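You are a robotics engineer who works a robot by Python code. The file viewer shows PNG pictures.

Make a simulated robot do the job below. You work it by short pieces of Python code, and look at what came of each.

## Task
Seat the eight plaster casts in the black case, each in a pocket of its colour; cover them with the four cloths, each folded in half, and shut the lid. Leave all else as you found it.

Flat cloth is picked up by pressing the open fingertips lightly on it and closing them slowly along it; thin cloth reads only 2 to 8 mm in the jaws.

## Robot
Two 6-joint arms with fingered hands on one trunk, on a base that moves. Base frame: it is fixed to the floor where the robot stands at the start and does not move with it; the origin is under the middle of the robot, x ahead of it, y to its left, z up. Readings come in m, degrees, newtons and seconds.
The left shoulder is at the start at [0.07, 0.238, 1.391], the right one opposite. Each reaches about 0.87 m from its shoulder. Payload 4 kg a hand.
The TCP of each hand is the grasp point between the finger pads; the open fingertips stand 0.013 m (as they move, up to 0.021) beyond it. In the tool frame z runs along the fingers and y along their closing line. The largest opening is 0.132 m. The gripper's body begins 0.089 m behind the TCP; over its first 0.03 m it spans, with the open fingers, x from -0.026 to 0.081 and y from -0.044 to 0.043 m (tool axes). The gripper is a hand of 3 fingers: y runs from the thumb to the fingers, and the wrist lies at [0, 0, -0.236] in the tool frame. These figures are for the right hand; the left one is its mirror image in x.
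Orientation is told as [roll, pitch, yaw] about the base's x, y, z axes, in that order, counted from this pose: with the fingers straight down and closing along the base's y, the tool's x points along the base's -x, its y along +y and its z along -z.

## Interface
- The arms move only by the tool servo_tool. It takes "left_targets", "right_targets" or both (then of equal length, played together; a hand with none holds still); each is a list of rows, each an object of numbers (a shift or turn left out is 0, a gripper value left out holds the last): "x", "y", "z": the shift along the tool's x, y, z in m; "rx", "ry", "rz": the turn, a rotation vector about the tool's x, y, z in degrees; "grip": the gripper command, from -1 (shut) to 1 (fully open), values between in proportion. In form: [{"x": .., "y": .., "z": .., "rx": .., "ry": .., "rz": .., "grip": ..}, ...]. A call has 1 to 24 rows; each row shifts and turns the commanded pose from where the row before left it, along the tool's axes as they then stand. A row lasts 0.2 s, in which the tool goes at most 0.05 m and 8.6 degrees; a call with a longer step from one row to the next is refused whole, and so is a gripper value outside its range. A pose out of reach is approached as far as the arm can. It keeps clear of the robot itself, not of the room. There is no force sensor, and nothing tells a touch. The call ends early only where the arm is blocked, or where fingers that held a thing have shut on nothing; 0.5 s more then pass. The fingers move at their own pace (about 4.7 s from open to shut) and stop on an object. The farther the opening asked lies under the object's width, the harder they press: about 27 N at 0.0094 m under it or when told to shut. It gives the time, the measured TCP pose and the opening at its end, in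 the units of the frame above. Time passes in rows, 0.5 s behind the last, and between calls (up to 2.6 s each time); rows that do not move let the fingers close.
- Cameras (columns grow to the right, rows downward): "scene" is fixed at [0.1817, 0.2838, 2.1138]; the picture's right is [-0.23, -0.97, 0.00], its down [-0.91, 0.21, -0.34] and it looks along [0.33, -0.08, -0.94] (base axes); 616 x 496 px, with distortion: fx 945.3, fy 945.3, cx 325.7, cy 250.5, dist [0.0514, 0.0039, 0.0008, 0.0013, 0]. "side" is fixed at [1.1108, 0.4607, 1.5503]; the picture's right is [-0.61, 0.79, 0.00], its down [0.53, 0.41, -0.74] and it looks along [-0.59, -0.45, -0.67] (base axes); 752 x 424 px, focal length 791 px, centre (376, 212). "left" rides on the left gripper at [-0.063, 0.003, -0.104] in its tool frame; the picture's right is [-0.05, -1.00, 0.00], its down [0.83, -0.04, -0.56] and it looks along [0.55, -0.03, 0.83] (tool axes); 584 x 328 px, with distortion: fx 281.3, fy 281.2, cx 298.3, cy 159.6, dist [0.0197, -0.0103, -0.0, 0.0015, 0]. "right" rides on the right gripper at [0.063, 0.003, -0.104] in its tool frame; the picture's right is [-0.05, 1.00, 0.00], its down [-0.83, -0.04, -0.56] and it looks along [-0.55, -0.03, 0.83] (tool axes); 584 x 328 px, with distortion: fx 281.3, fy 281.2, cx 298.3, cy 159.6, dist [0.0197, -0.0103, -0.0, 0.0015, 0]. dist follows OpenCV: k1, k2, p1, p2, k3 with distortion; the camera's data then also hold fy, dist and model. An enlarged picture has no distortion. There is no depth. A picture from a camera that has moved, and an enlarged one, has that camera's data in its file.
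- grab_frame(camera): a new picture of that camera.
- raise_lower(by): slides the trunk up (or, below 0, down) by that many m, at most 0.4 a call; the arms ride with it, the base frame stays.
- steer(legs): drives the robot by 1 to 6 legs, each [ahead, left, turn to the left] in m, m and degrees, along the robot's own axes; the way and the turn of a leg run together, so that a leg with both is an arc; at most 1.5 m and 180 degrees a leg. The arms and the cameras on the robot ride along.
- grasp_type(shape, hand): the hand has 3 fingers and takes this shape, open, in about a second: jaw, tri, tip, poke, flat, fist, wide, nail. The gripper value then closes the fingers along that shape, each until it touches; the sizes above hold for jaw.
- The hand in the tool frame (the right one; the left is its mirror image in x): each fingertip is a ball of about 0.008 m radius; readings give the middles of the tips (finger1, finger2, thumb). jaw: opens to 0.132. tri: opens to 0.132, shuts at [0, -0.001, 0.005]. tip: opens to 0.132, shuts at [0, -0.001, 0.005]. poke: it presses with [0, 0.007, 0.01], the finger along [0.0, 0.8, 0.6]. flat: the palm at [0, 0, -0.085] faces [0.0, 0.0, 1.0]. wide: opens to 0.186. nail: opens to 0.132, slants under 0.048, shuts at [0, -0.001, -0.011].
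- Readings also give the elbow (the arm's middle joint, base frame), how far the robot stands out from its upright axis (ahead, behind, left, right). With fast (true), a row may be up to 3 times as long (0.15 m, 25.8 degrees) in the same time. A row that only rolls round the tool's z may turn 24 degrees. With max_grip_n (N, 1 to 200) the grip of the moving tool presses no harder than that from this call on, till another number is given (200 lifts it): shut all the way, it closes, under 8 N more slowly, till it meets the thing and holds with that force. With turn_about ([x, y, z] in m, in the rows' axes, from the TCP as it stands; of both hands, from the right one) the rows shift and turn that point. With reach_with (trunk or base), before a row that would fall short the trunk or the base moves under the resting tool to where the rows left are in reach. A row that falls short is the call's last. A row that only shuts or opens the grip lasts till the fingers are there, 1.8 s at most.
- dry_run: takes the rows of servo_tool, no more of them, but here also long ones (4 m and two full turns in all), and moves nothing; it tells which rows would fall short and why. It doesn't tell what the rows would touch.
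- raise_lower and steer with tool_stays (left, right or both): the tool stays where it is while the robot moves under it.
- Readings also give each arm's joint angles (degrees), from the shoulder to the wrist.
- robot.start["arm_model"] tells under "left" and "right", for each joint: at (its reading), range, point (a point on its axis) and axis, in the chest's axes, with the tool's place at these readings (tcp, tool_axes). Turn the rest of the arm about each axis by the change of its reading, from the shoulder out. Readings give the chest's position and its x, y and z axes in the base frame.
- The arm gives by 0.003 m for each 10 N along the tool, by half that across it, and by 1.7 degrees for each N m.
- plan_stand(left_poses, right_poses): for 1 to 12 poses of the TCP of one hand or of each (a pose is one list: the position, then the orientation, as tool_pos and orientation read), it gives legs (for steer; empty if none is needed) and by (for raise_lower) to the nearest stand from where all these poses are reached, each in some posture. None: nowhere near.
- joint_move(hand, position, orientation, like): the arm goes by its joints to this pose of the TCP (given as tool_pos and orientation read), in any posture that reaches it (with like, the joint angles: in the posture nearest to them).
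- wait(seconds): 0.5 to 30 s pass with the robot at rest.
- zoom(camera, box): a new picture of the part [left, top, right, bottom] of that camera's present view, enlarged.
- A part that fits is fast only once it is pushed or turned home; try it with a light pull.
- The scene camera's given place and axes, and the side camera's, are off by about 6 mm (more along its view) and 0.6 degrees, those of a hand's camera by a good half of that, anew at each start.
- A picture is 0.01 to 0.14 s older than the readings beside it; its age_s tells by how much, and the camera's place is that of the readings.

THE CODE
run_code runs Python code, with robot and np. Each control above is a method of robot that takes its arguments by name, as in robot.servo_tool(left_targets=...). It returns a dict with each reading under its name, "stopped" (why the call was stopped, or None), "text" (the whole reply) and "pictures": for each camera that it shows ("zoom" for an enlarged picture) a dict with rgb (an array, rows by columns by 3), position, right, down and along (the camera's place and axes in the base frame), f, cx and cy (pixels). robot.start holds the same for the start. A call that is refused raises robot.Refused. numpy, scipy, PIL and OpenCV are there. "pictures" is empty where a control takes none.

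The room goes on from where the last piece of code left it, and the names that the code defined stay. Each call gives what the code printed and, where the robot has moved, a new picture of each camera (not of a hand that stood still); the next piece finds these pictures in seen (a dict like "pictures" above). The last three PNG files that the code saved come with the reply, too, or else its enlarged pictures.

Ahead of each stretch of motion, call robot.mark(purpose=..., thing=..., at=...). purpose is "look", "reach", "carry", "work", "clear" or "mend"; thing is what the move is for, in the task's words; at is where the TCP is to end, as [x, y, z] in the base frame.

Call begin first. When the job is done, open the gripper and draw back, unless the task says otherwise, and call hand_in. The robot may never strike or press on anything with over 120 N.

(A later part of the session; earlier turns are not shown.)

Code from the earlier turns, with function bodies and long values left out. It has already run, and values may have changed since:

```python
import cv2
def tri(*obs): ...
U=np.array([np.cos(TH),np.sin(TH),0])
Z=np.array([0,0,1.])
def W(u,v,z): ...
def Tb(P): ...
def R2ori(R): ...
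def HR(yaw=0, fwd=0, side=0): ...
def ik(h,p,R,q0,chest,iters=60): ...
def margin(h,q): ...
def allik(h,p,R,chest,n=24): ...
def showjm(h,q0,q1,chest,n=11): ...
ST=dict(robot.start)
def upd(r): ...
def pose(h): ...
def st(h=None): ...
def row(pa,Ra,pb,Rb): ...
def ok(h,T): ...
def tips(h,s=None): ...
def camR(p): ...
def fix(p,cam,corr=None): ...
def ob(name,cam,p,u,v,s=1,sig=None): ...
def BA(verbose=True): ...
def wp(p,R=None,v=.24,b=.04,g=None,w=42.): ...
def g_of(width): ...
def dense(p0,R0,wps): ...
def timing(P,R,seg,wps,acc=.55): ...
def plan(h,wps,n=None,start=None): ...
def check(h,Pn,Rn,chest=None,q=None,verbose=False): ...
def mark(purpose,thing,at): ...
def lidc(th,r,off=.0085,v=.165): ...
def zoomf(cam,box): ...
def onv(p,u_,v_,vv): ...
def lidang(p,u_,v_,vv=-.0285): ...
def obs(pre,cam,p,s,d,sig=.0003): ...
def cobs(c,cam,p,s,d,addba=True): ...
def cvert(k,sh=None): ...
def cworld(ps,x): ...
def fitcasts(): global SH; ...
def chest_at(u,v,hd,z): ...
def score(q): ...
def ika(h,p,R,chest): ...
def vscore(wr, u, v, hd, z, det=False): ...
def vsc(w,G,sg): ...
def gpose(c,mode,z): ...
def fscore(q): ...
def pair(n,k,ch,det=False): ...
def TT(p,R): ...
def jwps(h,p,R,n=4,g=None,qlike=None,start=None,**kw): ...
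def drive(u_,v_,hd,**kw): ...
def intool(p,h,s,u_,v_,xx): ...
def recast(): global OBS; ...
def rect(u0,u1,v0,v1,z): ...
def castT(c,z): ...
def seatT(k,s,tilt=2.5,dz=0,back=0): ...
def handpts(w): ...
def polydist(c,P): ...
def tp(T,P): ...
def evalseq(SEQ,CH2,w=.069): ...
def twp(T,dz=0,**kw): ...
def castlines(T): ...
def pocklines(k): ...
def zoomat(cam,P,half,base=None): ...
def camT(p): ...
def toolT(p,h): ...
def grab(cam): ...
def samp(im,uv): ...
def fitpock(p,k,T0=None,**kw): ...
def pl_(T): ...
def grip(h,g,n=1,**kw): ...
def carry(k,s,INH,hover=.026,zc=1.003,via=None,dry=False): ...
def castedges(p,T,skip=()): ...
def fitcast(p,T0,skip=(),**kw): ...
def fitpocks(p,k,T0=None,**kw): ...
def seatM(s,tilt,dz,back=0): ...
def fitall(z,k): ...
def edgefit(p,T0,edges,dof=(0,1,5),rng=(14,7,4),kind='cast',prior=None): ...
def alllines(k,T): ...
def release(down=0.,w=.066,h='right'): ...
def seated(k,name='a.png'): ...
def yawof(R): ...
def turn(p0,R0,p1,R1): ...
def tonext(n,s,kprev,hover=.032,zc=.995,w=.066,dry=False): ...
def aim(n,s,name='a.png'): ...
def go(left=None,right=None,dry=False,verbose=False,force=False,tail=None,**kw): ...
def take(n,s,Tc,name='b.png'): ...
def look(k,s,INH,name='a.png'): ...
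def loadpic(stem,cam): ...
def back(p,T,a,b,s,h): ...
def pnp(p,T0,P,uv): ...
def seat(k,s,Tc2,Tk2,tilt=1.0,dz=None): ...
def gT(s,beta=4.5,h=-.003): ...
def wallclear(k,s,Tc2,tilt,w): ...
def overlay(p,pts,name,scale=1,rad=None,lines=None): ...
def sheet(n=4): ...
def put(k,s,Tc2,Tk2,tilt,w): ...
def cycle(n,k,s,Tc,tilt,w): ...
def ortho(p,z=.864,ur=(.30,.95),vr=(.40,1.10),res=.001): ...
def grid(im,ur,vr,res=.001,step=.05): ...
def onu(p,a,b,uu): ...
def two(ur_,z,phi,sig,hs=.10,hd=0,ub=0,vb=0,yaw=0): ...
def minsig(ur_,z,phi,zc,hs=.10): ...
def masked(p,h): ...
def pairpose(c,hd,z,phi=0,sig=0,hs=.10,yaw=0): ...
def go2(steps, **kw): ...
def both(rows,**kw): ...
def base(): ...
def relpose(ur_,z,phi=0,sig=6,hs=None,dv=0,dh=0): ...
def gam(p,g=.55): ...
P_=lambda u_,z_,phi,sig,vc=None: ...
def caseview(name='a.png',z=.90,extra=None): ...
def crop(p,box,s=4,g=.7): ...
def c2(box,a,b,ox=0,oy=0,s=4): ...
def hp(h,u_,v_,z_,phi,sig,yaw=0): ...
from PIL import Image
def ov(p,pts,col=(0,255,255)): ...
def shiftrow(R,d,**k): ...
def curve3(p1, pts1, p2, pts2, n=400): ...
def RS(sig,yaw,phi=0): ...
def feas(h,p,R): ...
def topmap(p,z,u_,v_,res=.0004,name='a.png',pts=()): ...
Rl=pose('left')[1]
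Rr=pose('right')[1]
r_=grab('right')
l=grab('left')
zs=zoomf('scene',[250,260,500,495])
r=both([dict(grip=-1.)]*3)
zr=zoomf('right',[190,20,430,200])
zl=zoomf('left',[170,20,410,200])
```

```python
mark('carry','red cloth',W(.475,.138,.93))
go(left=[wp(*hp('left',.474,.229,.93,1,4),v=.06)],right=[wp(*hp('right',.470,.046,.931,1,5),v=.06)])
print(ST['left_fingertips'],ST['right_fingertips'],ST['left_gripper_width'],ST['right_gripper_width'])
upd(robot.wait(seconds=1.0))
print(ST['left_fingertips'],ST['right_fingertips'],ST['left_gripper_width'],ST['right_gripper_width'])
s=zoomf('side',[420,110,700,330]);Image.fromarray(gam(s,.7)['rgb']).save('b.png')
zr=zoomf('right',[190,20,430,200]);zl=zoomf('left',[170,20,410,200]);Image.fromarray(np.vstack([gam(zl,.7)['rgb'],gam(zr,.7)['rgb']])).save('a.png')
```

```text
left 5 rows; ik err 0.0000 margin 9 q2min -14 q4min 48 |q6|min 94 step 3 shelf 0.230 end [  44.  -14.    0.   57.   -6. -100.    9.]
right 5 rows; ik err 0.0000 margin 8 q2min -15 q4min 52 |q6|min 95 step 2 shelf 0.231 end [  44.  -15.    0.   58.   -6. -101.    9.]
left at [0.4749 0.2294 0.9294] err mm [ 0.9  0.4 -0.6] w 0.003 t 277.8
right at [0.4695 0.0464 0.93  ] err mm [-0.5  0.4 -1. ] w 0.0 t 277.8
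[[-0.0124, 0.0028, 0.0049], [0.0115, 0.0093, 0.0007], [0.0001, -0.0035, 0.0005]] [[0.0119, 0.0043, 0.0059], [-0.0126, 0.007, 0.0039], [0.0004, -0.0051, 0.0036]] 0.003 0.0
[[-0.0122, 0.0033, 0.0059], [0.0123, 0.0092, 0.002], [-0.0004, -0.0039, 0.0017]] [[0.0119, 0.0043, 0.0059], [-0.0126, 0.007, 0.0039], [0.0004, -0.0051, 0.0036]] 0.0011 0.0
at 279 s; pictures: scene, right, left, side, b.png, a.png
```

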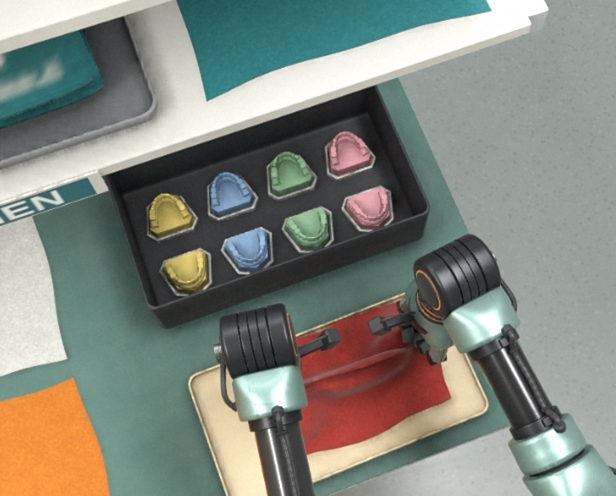

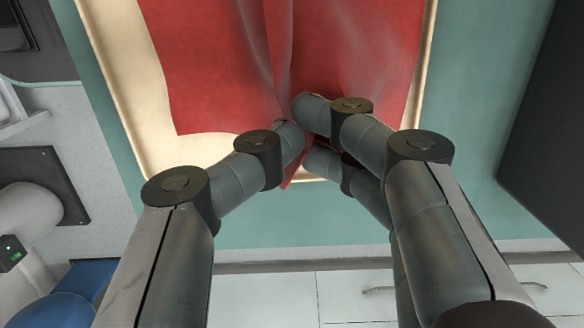

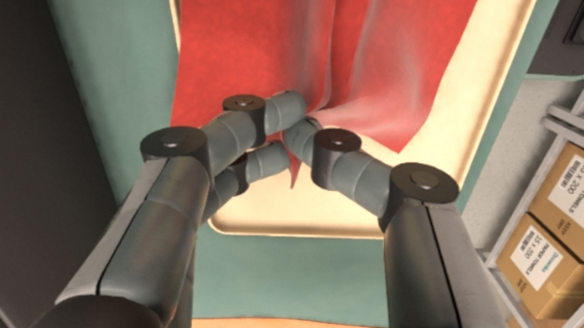

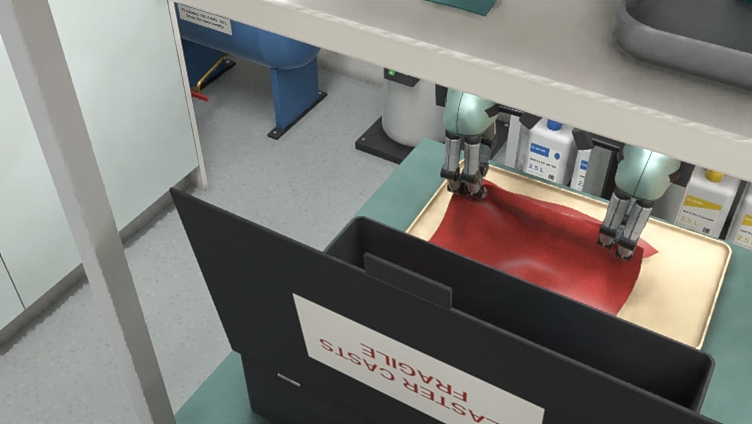

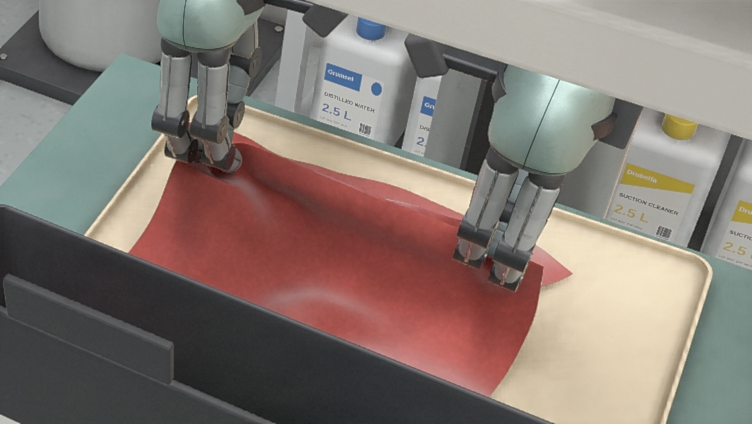

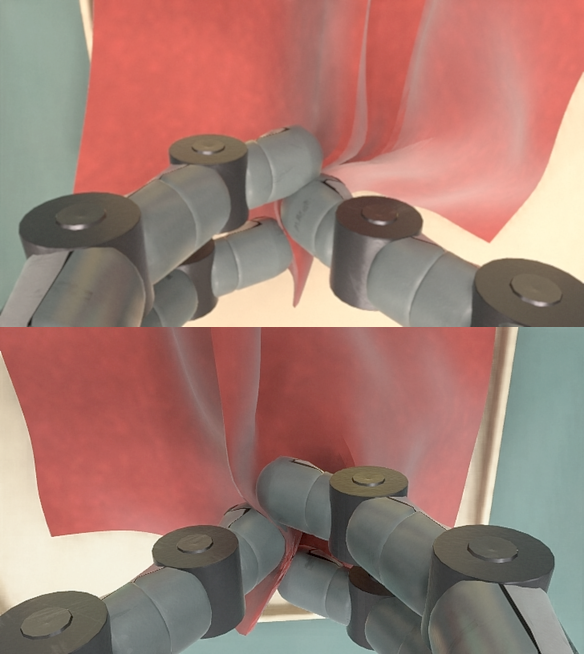

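```python
HS=.0915;ub,vb,hd=base()
go2([(pairpose([ub+.645,.1375],0,1.012,5,7,HS),dict(v=.14))])
print(ST['left_fingertips'],ST['right_fingertips'],ST['left_gripper_width'],ST['right_gripper_width'])
s=zoomf('side',[420,60,700,300]);Image.fromarray(gam(s,.7)['rgb']).save('b.png')
zr=zoomf('right',[150,20,470,240]);zl=zoomf('left',[130,20,450,240]);Image.fromarray(np.vstack([gam(zl,.7)['rgb'],gam(zr,.7)['rgb']])).save('a.png')
```

```text
left 4 rows; ik err 0.0000 margin 7 q2min -14 q4min 59 |q6|min 102 step 3 shelf 0.169 end [  48.  -14.    0.   65.   -3. -108.    9.]
right 4 rows; ik err 0.0000 margin 8 q2min -15 q4min 60 |q6|min 102 step 2 shelf 0.169 end [  49.  -15.    0.   64.   -4. -107.    9.]
left at [0.4909 0.2292 1.0123] err mm [-0.4  0.2  0.3] w 0.0011 t 280.1
right at [0.4914 0.0452 1.0121] err mm [ 0.1 -0.8  0.1] w 0.0 t 280.1
[[-0.0122, 0.0033, 0.0059], [0.0123, 0.0092, 0.002], [-0.0004, -0.0039, 0.0017]] [[0.0119, 0.0043, 0.0059], [-0.0126, 0.007, 0.0039], [0.0004, -0.0051, 0.0036]] 0.0011 0.0
at 281 s; pictures: scene, right, left, side, b.png, a.png
```

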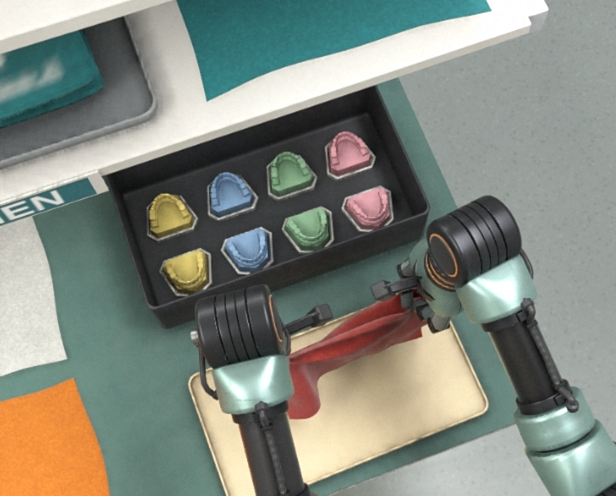

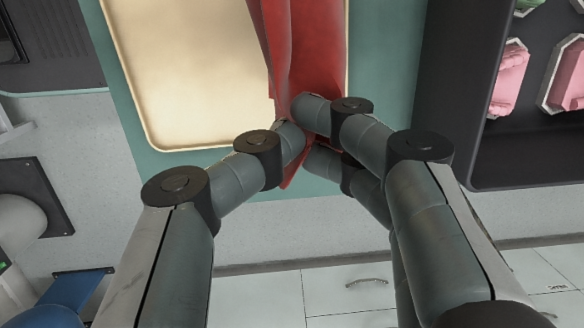

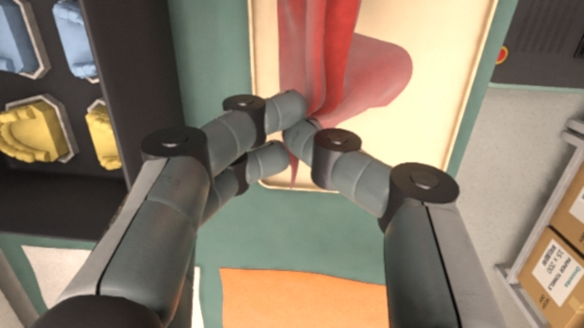

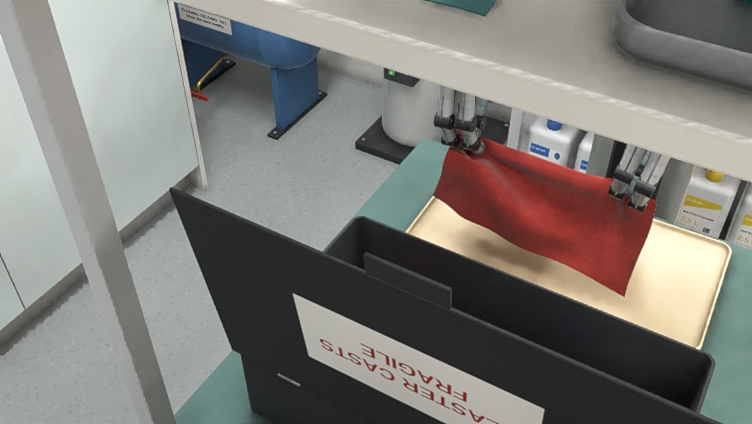

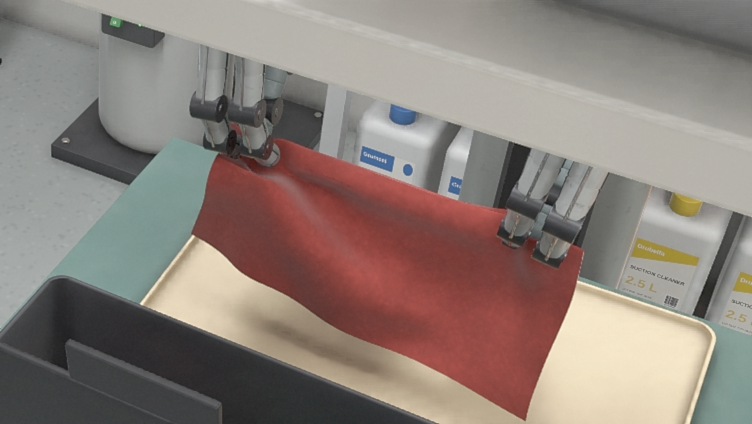

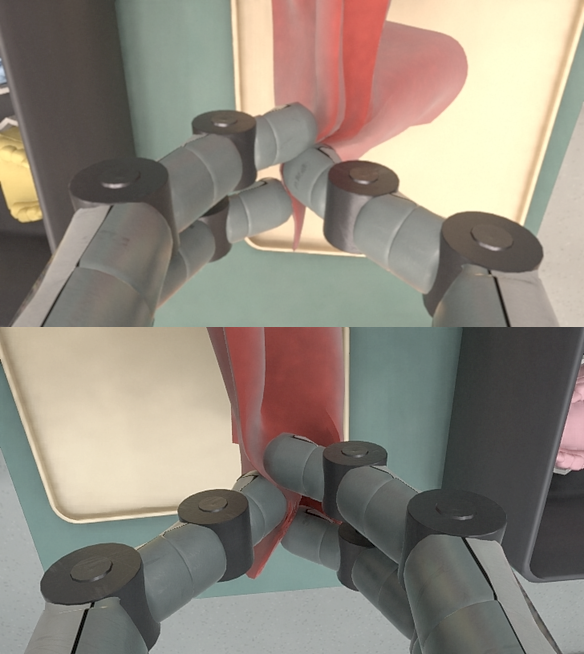

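```python
zs=zoomf('scene',[270,290,440,430]);zl=zoomf('left',[260,0,440,140]);zr=zoomf('right',[200,0,400,140])
Image.fromarray(gam(zs,.7)['rgb']).save('a.png');Image.fromarray(gam(zl,.7)['rgb']).save('b.png')
sd=grab('side')
for px in[(625,296),(435,197)]:
    print([Tb(onu(sd,*px,u_)).round(3).tolist() for u_ in(.49,.505,.52)])
for sg_ in(0,-3):
    o=pairpose([.50,.1375],0,1.012,5,sg_,HS);print(sg_,feas('left',*o['left']),feas('right',*o['right']))
```

```text
[[0.518, 0.192, 0.864], [0.533, 0.191, 0.879], [0.548, 0.191, 0.895]]
[[0.487, -0.054, 0.907], [0.503, -0.049, 0.922], [0.519, -0.044, 0.936]]
0 (True, array([  51.,  -16.,    0.,   59.,  -12., -106.,    9.])) (True, array([  52.,  -17.,    0.,   58.,  -12., -106.,    9.]))
-3 (True, array([  52.,  -17.,    0.,   58.,  -15., -106.,    9.])) (True, array([  52.,  -18.,    0.,   56.,  -16., -105.,    9.]))
at 282 s; pictures: scene, side, a.png, b.png
```

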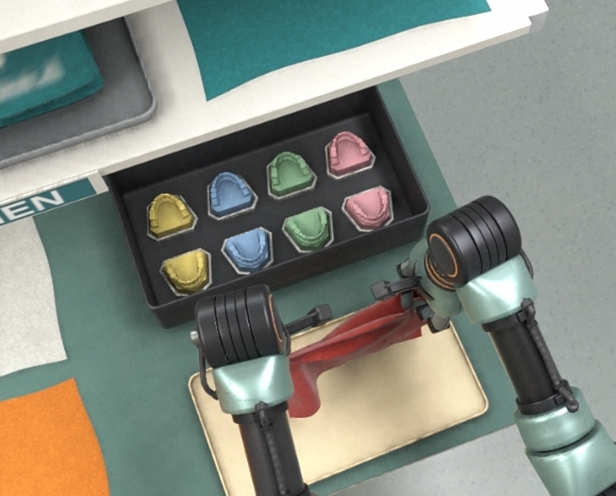

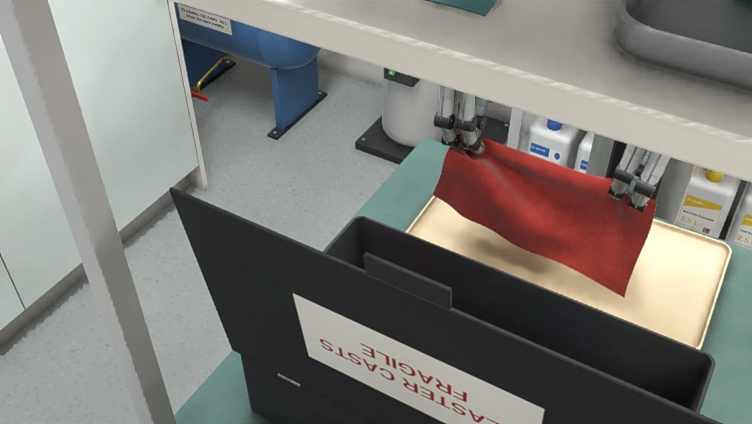

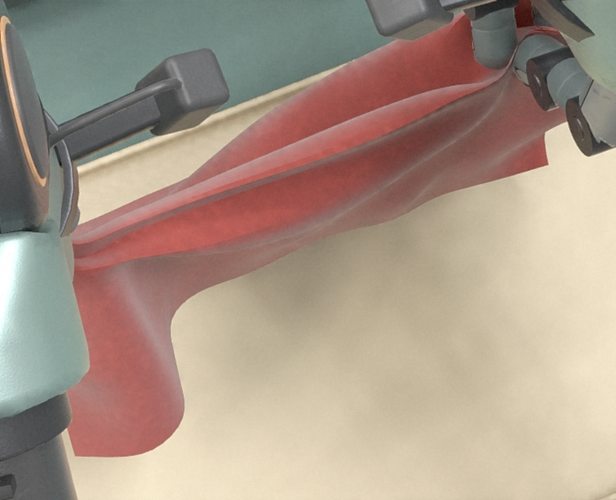

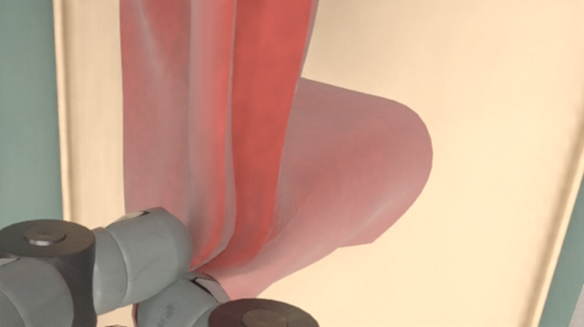

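```python
mark('carry','red cloth',W(.792,.11,.927))
go2([(pairpose([.502,.1375],0,1.012,5,-2.5,HS),dict(v=.14))])
zl0=grab('left')
drive(.045,.108,0);st();print(ST['left_fingertips'],ST['right_fingertips'])
zs=zoomf('scene',[190,130,440,340]);Image.fromarray(gam(zs,.7)['rgb']).save('a.png');Image.fromarray(gam(zl0,.7)['rgb']).save('b.png')
```

```text
left 3 rows; ik err 0.0000 margin 6 q2min -17 q4min 57 |q6|min 106 step 6 shelf 0.160 end [  52.  -17.    0.   57.  -14. -106.    9.]
right 3 rows; ik err 0.0000 margin 5 q2min -18 q4min 56 |q6|min 105 step 6 shelf 0.160 end [  53.  -18.    0.   56.  -15. -105.    9.]
left at [0.5018 0.2289 1.0117] err mm [-0.2 -0.1 -0.3] w 0.0007 t 282.9
right at [0.5014 0.0467 1.0121] err mm [-0.6  0.7  0.1] w 0.0 t 282.9
leg [0.1988, -0.0265, 0.2] now [0.0498 0.1071] 0.2 t 285.6
left T [0.7045 0.2039 1.012 ] ori [5.0, 2.3, -82.6] w 0.0007 q [51.3, -17.5, 0.0, 59.2, -15.0, -106.6, 8.5]
right T [0.705  0.0215 1.012 ] ori [5.0, -2.3, -82.7] w 0.0 q [51.6, -18.1, 0.0, 58.3, -15.2, -106.1, 8.8]
t 285.6 base [0.036, 0.1125, 7.4] chest [0.0436, 0.1158, 1.3303]
[[-0.0122, 0.0033, 0.0059], [0.0123, 0.0092, 0.002], [-0.0004, -0.0039, 0.0017]] [[0.0119, 0.0043, 0.0059], [-0.0126, 0.007, 0.0039], [0.0004, -0.0051, 0.0036]]
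at 286 s; pictures: scene, right, left, side, a.png, b.png
```

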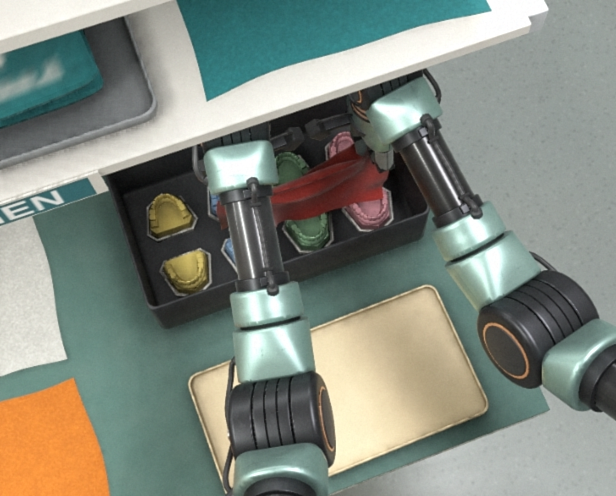

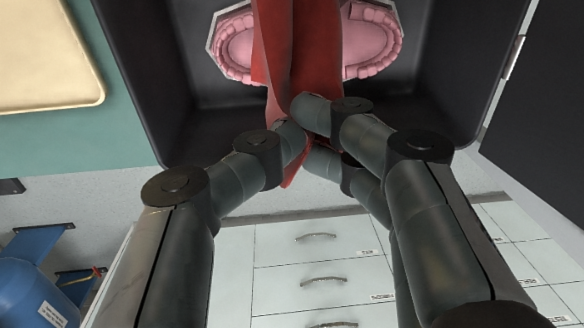

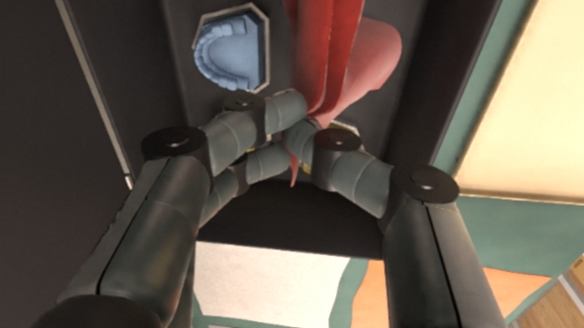

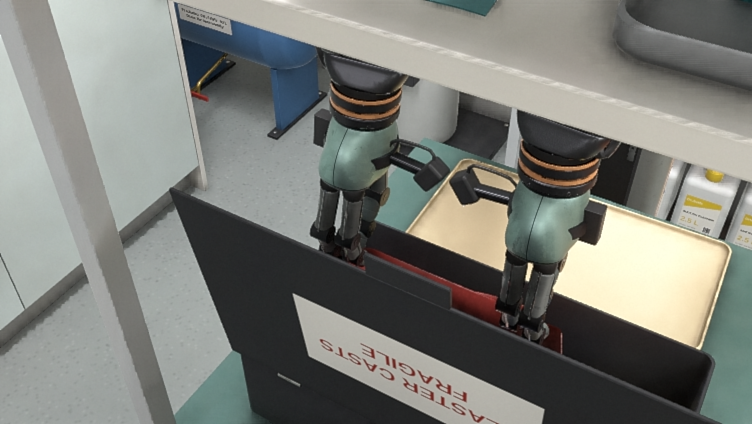

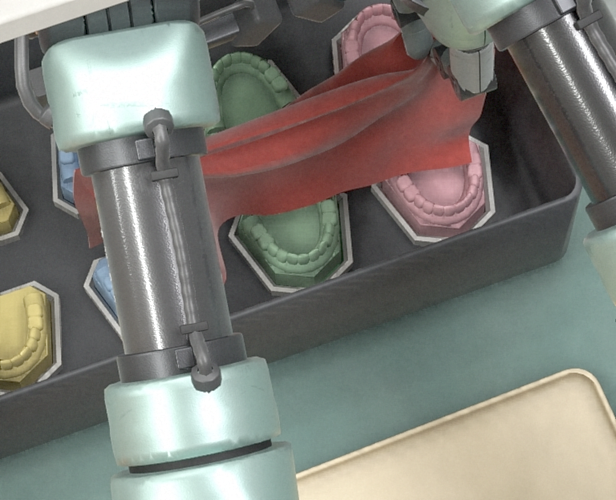

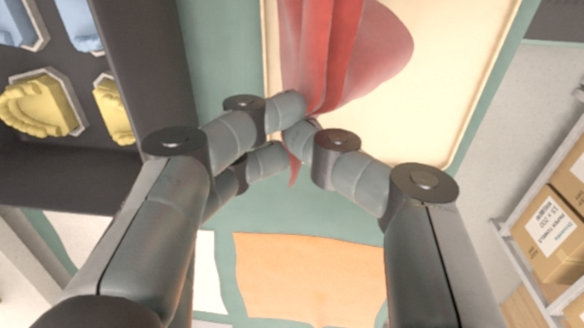

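```python
zs=zoomf('scene',[290,130,410,240]);zr=zoomf('right',[210,0,410,200]);zl=zoomf('left',[250,0,430,150]);zs2=zoomf('scene',[195,170,295,260])
Image.fromarray(gam(zs,.7)['rgb']).save('a.png');Image.fromarray(gam(zr,.7)['rgb']).save('b.png');Image.fromarray(gam(zs2,.7)['rgb']).save('c.png')
r_=grab('right');sc=grab('scene')
o=tri((r_,251,80),(sc,383,198.5));print(Tb(o[0]).round(3),o[1])
```

```text
[0.675 0.013 0.907] [0.0012, 0.0012]
at 287 s; pictures: a.png, b.png, c.png
```

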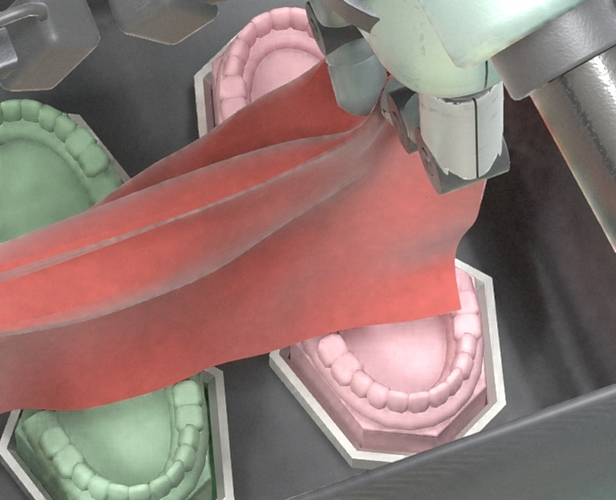

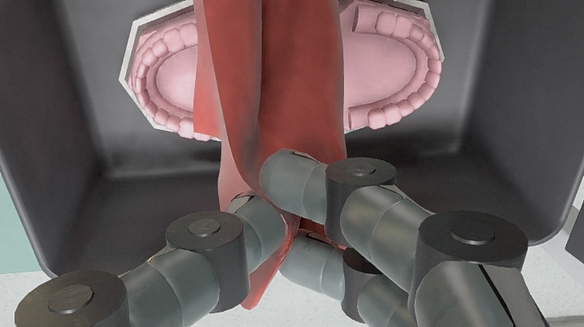

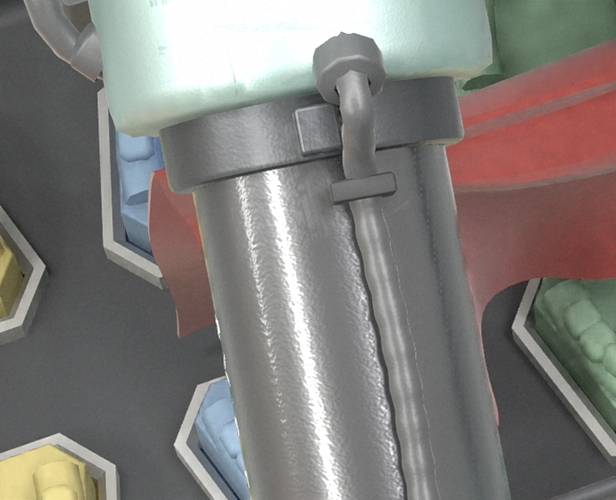

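```python
def pp(ul,ur_,z,phi,sl,sr=None,vl=.2015,vr=.0185):
    return dict(left=hp('left',ul,vl,z,phi,sl),right=hp('right',ur_,vr,z,phi,sl if sr is None else sr))
S1=[(pp(.685,.680,1.022,1,4,5),dict(v=.1,b=.01)),(pp(.665,.655,1.016,-1,7,10),dict(v=.1,b=.008)),(pp(.667,.658,.999,-2,6,8),dict(v=.06,b=.008))]
S2=[(pp(.705,.70,.990,0,2,2),dict(v=.09)),(pp(.745,.745,.968,11,2,2),dict(v=.09)),(pp(.775,.775,.943,19,2,2),dict(v=.08)),(pp(.792,.792,.927,24,2,2),dict(v=.06))]
go2(S1+S2,dry=True)
```

```text
left 15 rows; ik err 0.0000 margin 0 q2min -16 q4min 41 |q6|min 68 step 6 shelf 0.099 end [ 51. -13.   0.  41. -11. -68.  10.]
right 15 rows; ik err 0.0000 margin -1 q2min -17 q4min 40 |q6|min 68 step 6 shelf 0.099 end [ 52. -14.   0.  40. -11. -68.  11.]
right hand would fall short: row 3 (row 3: joint 5 at its end (1 is at the shoulder); short by 0.003 m and 1.0 degrees; another posture of the arm reaches the last pose; with reach_with the robot looks for a place from which the rows are in reach)
left fingertips at the last pose, as now bent (base frame): [[0.766, 0.288, 0.924], [0.767, 0.313, 0.929], [0.757, 0.299, 0.924]]
right fingertips at the last pose, as now bent (base frame): [[0.787, 0.131, 0.924], [0.792, 0.107, 0.926], [0.78, 0.118, 0.922]]
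at 287 s; pictures: scene, side
```

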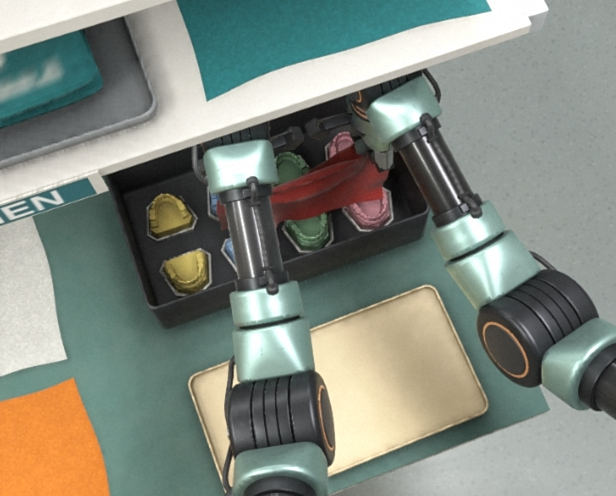

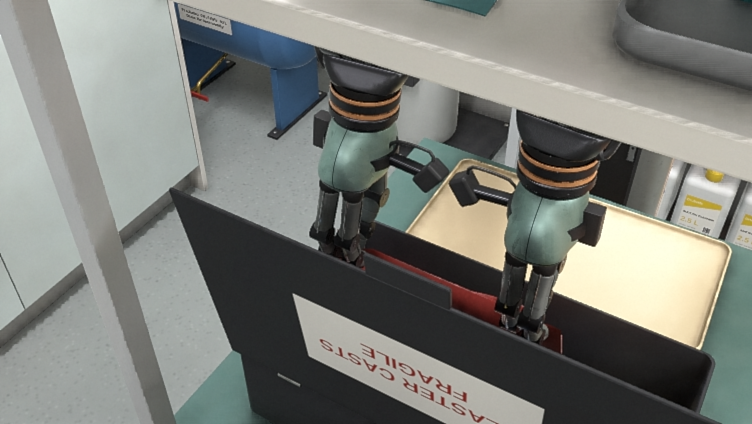

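```python
S1=[(pp(.685,.680,1.022,3,4,5),dict(v=.1,b=.01)),(pp(.665,.655,1.016,1,8,11),dict(v=.1,b=.008)),(pp(.667,.658,.999,0,7,9),dict(v=.06,b=.008))]
go2(S1+[(pp(.712,.71,.985,2,2,2),dict(v=.09))])
print(ST['left_fingertips'],ST['right_fingertips'])
zs=zoomf('scene',[190,130,440,340]);zr=zoomf('right',[150,0,450,200]);zl=zoomf('left',[150,0,450,200])
Image.fromarray(gam(zs,.7)['rgb']).save('a.png');Image.fromarray(np.vstack([gam(zl,.7)['rgb'],gam(zr,.7)['rgb']])).save('b.png')
```

```text
left 8 rows; ik err 0.0000 margin 1 q2min -16 q4min 48 |q6|min 101 step 6 shelf 0.099 end [  55.  -14.    0.   48.   -7. -101.   10.]
right 8 rows; ik err 0.0000 margin 0 q2min -17 q4min 48 |q6|min 101 step 7 shelf 0.099 end [  55.  -15.    0.   48.   -7. -101.   10.]
left at [0.7111 0.2014 0.9852] err mm [-0.9 -0.1  0.2] w 0.0007 t 289.1
right at [0.7095 0.019  0.9852] err mm [-0.5  0.5  0.2] w 0.0 t 289.1
[[-0.0122, 0.0033, 0.0059], [0.0123, 0.0092, 0.002], [-0.0004, -0.0039, 0.0017]] [[0.0119, 0.0043, 0.0059], [-0.0126, 0.007, 0.0039], [0.0004, -0.0051, 0.0036]]
at 290 s; pictures: scene, right, left, side, a.png, b.png
```

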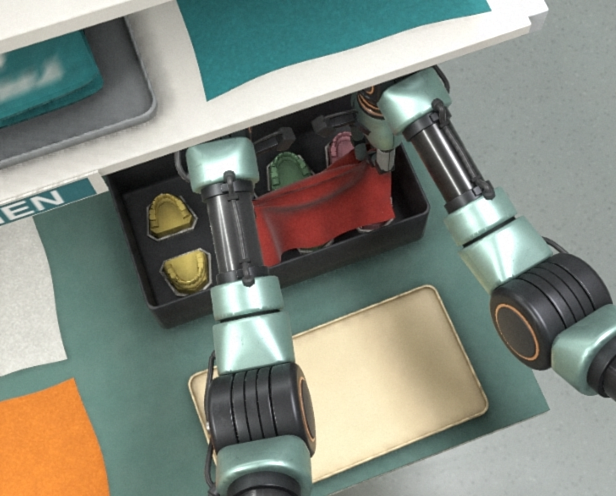

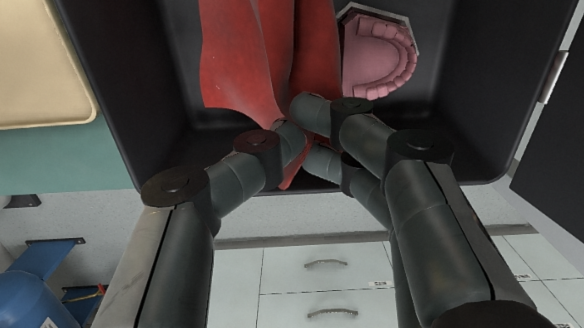

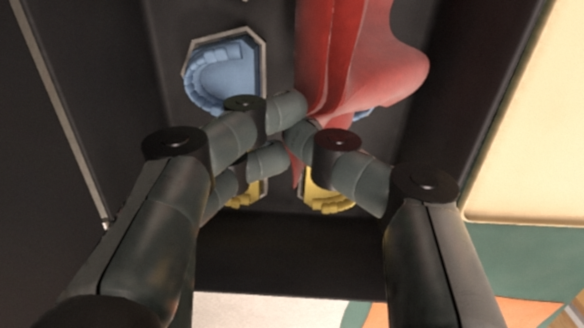

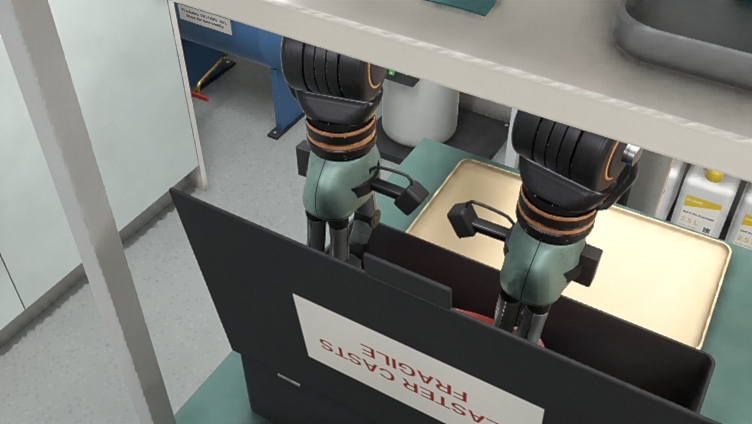

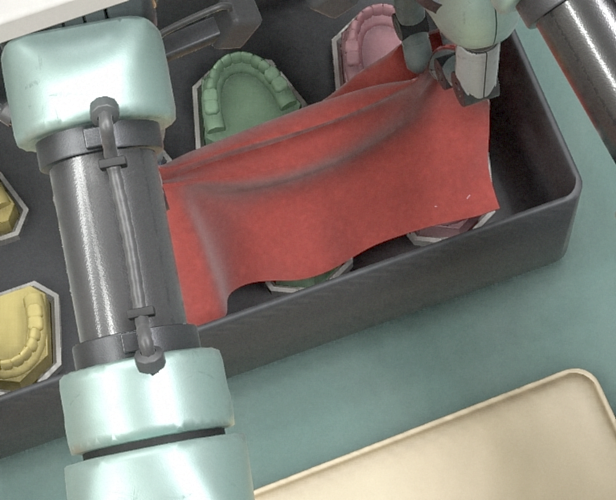

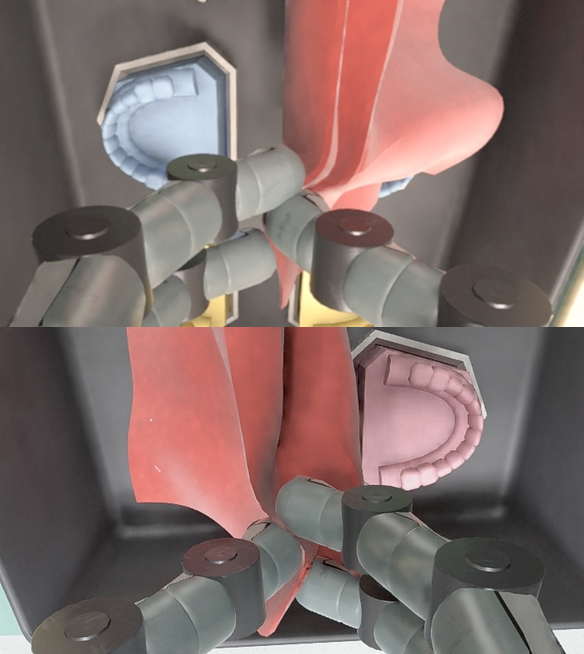

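```python
go2([(pp(.745,.745,.970,11,2,2),dict(v=.08)),(pp(.775,.775,.946,19,2,2),dict(v=.08)),(pp(.791,.791,.928,24,2,2),dict(v=.06))])
print(ST['left_fingertips'],ST['right_fingertips'])
zs=zoomf('scene',[190,110,420,300]);zr=zoomf('right',[100,0,450,230]);zl=zoomf('left',[150,0,500,230])
Image.fromarray(gam(zs,.7)['rgb']).save('a.png');Image.fromarray(np.vstack([gam(zl,.7)['rgb'],gam(zr,.7)['rgb']])).save('b.png')
```

```text
left 8 rows; ik err 0.0000 margin 9 q2min -14 q4min 41 |q6|min 69 step 5 shelf 0.138 end [ 51. -14.   0.  41. -11. -69.  10.]
right 8 rows; ik err 0.0000 margin 8 q2min -15 q4min 40 |q6|min 68 step 5 shelf 0.138 end [ 51. -14.   0.  40. -11. -68.  11.]
left at [0.7909 0.2012 0.9282] err mm [-0.1 -0.3  0.2] w 0.0007 t 291.8
right at [0.791  0.0182 0.9278] err mm [ 0.  -0.3 -0.2] w 0.0 t 291.8
[[-0.0122, 0.0033, 0.0059], [0.0123, 0.0092, 0.002], [-0.0004, -0.0039, 0.0017]] [[0.0119, 0.0043, 0.0059], [-0.0126, 0.007, 0.0039], [0.0004, -0.0051, 0.0036]]
at 292 s; pictures: scene, right, left, side, a.png, b.png
```

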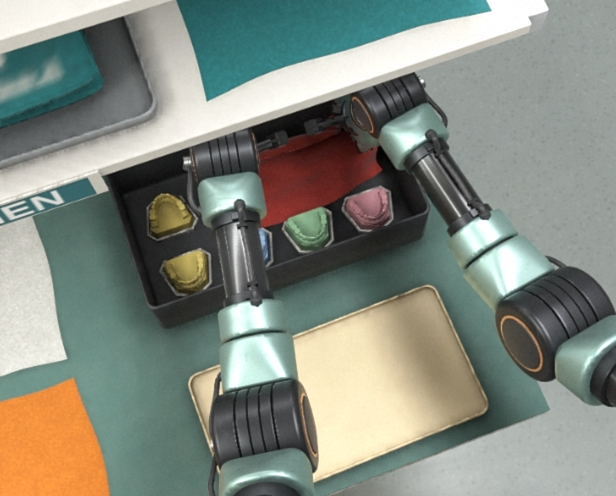

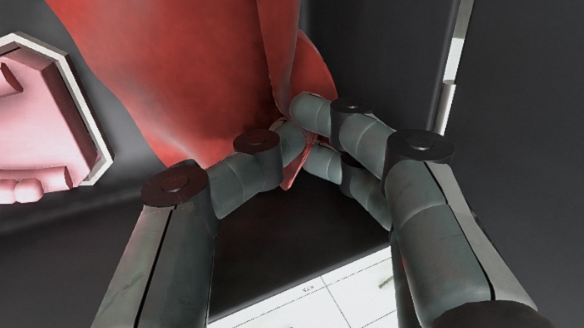

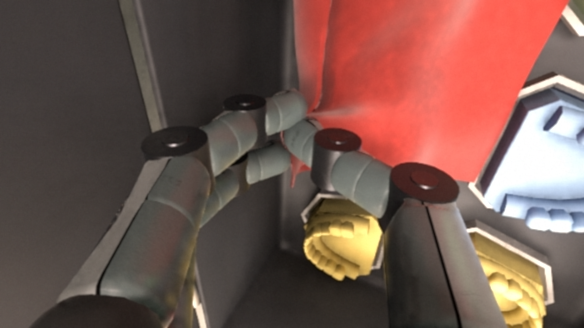

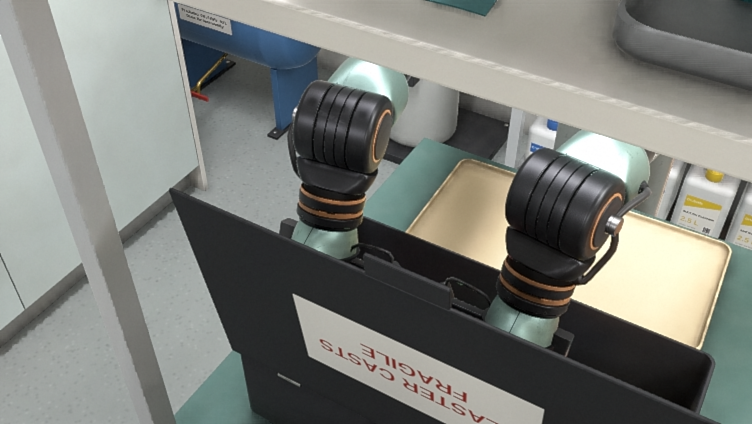

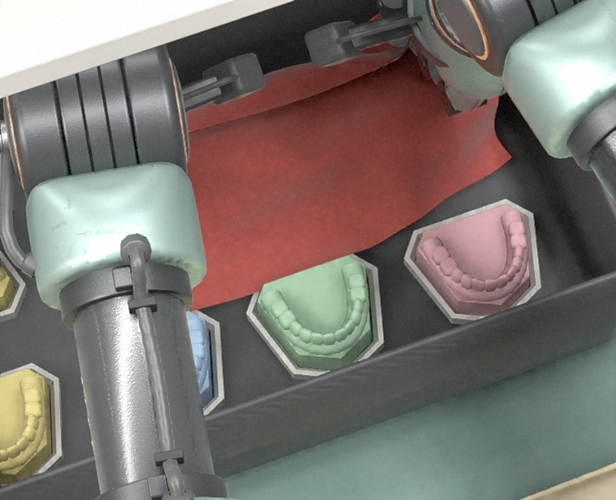

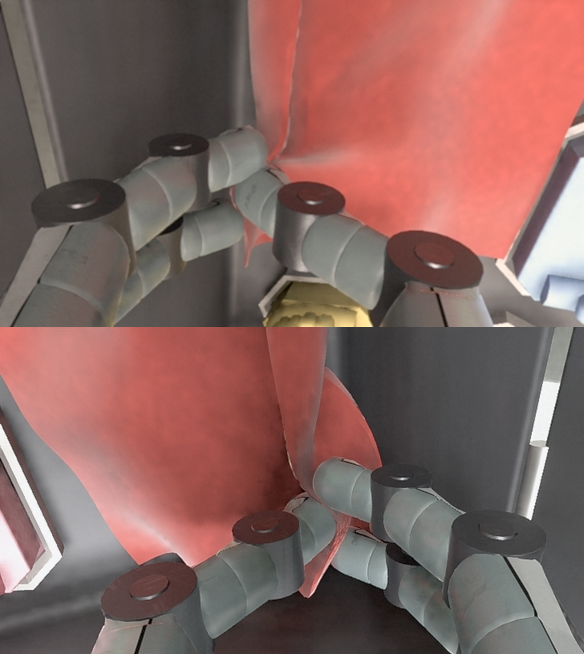

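```python
mark('clear','red cloth',W(.72,.11,1.01))
Rl=pose('left')[1];Rr=pose('right')[1]
r=upd(robot.servo_tool(left_targets=[shiftrow(Rl,-U*.002+Z*.001,grip=g_of(.022))]*4,right_targets=[shiftrow(Rr,-U*.002+Z*.001,grip=g_of(.022))]*4));print(r['stopped'],ST['left_gripper_width'],ST['right_gripper_width'])
go2([(pp(.778,.778,.965,20,3,3),dict(v=.1)),(pp(.72,.72,1.02,10,7,7,vl=.21,vr=.01),dict(g=g_of(.045)))])
zs=zoomf('scene',[190,110,420,300]);l=grab('left');r_=grab('right')
Image.fromarray(gam(zs,.7)['rgb']).save('a.png');Image.fromarray(np.vstack([cv2.resize(gam(x,.7)['rgb'],None,fx=2,fy=2) for x in(l,r_)])).save('b.png')
```

```text
None 0.0222 0.0244
left 5 rows; ik err 0.0000 margin 9 q2min -14 q4min 47 |q6|min 75 step 10 shelf 0.104 end [  50.  -13.    0.   64.   -3. -103.    7.]
right 5 rows; ik err 0.0000 margin 9 q2min -14 q4min 47 |q6|min 75 step 10 shelf 0.104 end [  50.  -13.    0.   63.   -3. -103.    8.]
left at [0.7206 0.2097 1.0201] err mm [ 0.6 -0.3  0.1] w 0.0444 t 294.5
right at [0.7198 0.0102 1.0201] err mm [-0.2  0.2  0.1] w 0.0459 t 294.5
at 294 s; pictures: scene, right, left, side, a.png, b.png
```

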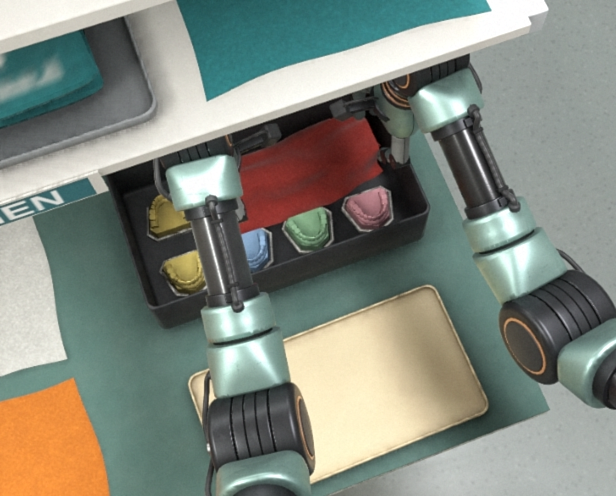

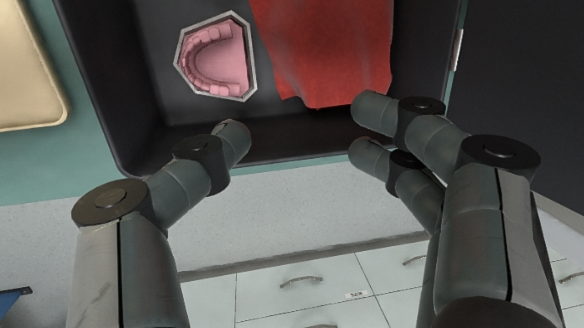

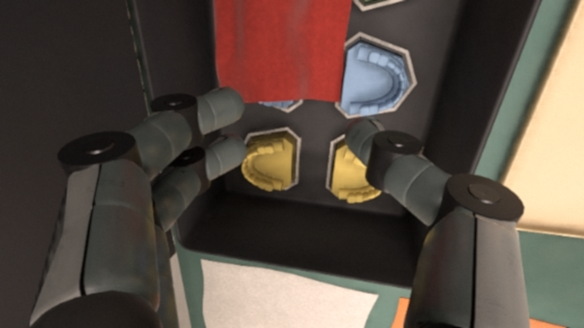

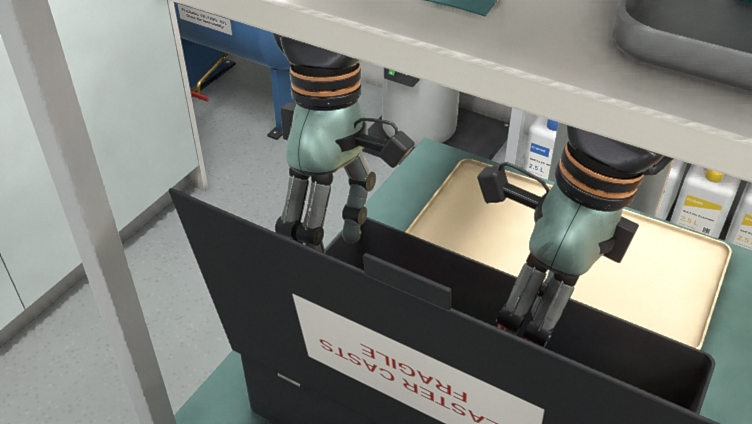

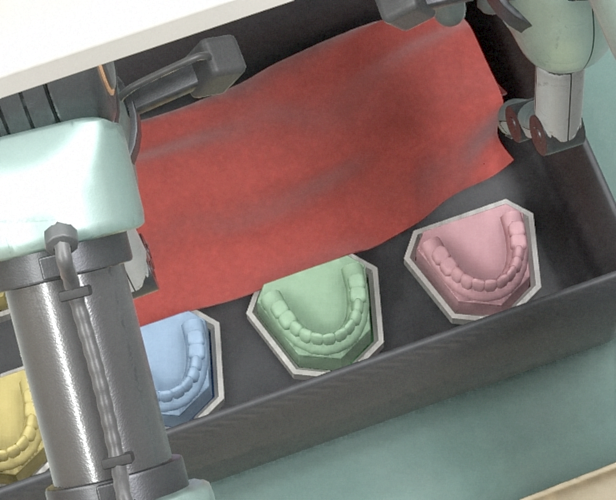

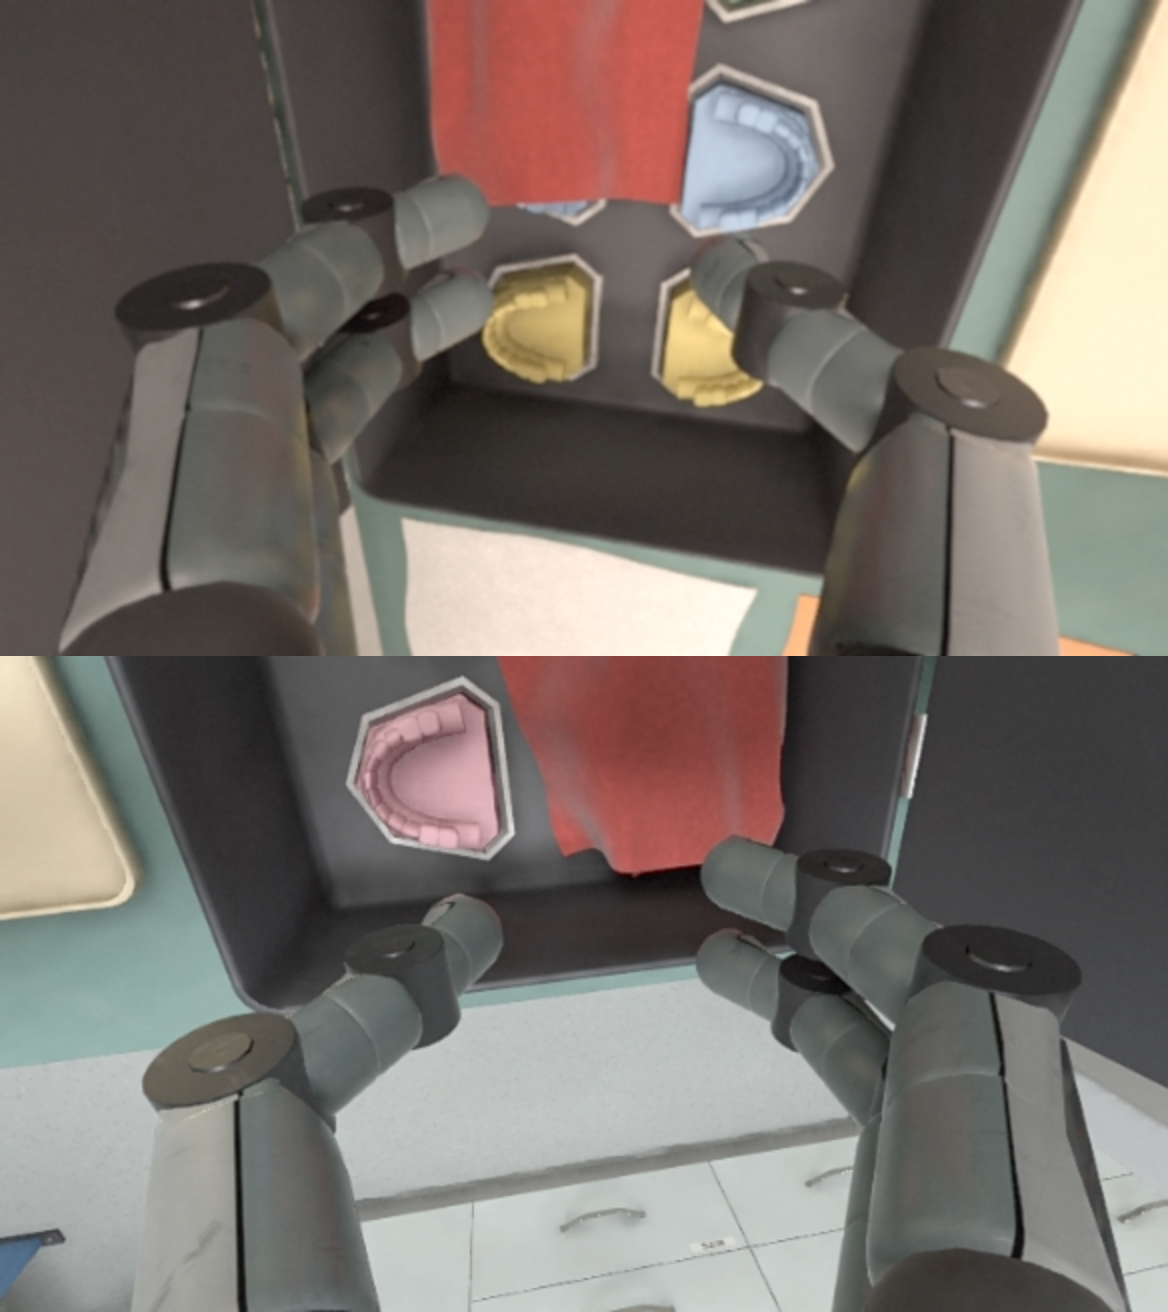

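```python
zr=zoomf('right',[260,60,410,145]);zl=zoomf('left',[200,40,370,135]);zs=zoomf('scene',[345,105,405,185])
Image.fromarray(np.vstack([gam(zl,.6)['rgb'],gam(zr,.6)['rgb']])).save('a.png');Image.fromarray(gam(zs,.6)['rgb']).save('b.png')
o=tri((r_,282.5,100),(zoomf('scene',[190,110,420,300]),514,159));print('top corner',Tb(o[0]).round(3),o[1])
o=tri((r_,318,110.5),(zoomf('scene',[190,110,420,300]),506,92));print('low corner',Tb(o[0]).round(3),o[1])
```

```text
top corner [ 0.726 -0.009  0.879] [0.0007, 0.0007]
low corner [ 0.753 -0.014  0.906] [0.0007, 0.0007]
at 294 s; pictures: a.png, b.png
```

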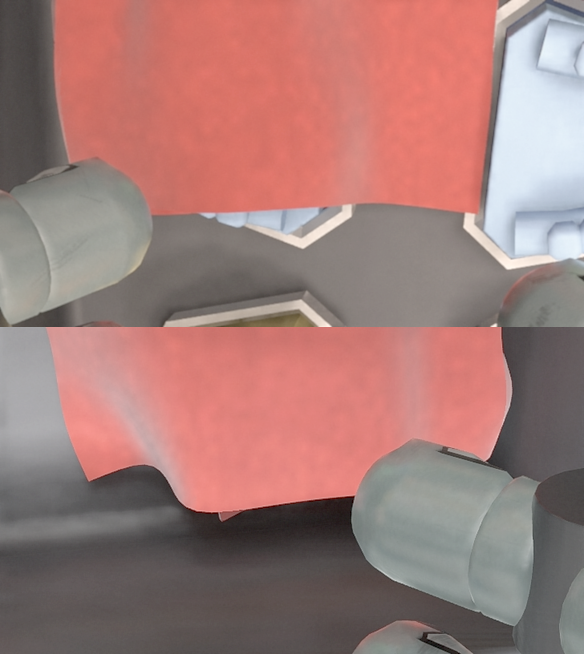

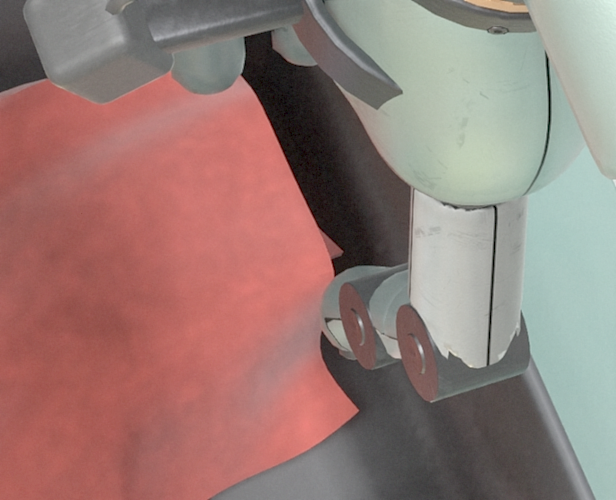

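```python
mark('reach','orange cloth',W(.47,.6135,.877))
drive(-.165,.6135,0);st()
r_=grab('right');l=grab('left')
topmap(r_,.864,(.30,.66),(.43,.62),name='a.png');topmap(l,.864,(.30,.66),(.61,.80),name='b.png')
```

```text
leg [-0.2139, 0.5068, -0.2] now [-0.1603  0.6241] 0.3 t 298.3
left T [0.505  0.7277 1.0204] ori [10.0, -6.7, -83.6] w 0.0444 q [49.3, -13.2, 0.0, 64.8, -3.5, -103.8, 7.4]
right T [0.5067 0.5288 1.0199] ori [10.3, 6.8, -81.4] w 0.0459 q [49.0, -13.3, 0.0, 65.2, -3.7, -103.5, 7.7]
t 298.3 base [-0.2373, 0.5991, 7.5] chest [-0.234, 0.598, 1.3303]
at 298 s; pictures: scene, right, left, side, a.png, b.png
```

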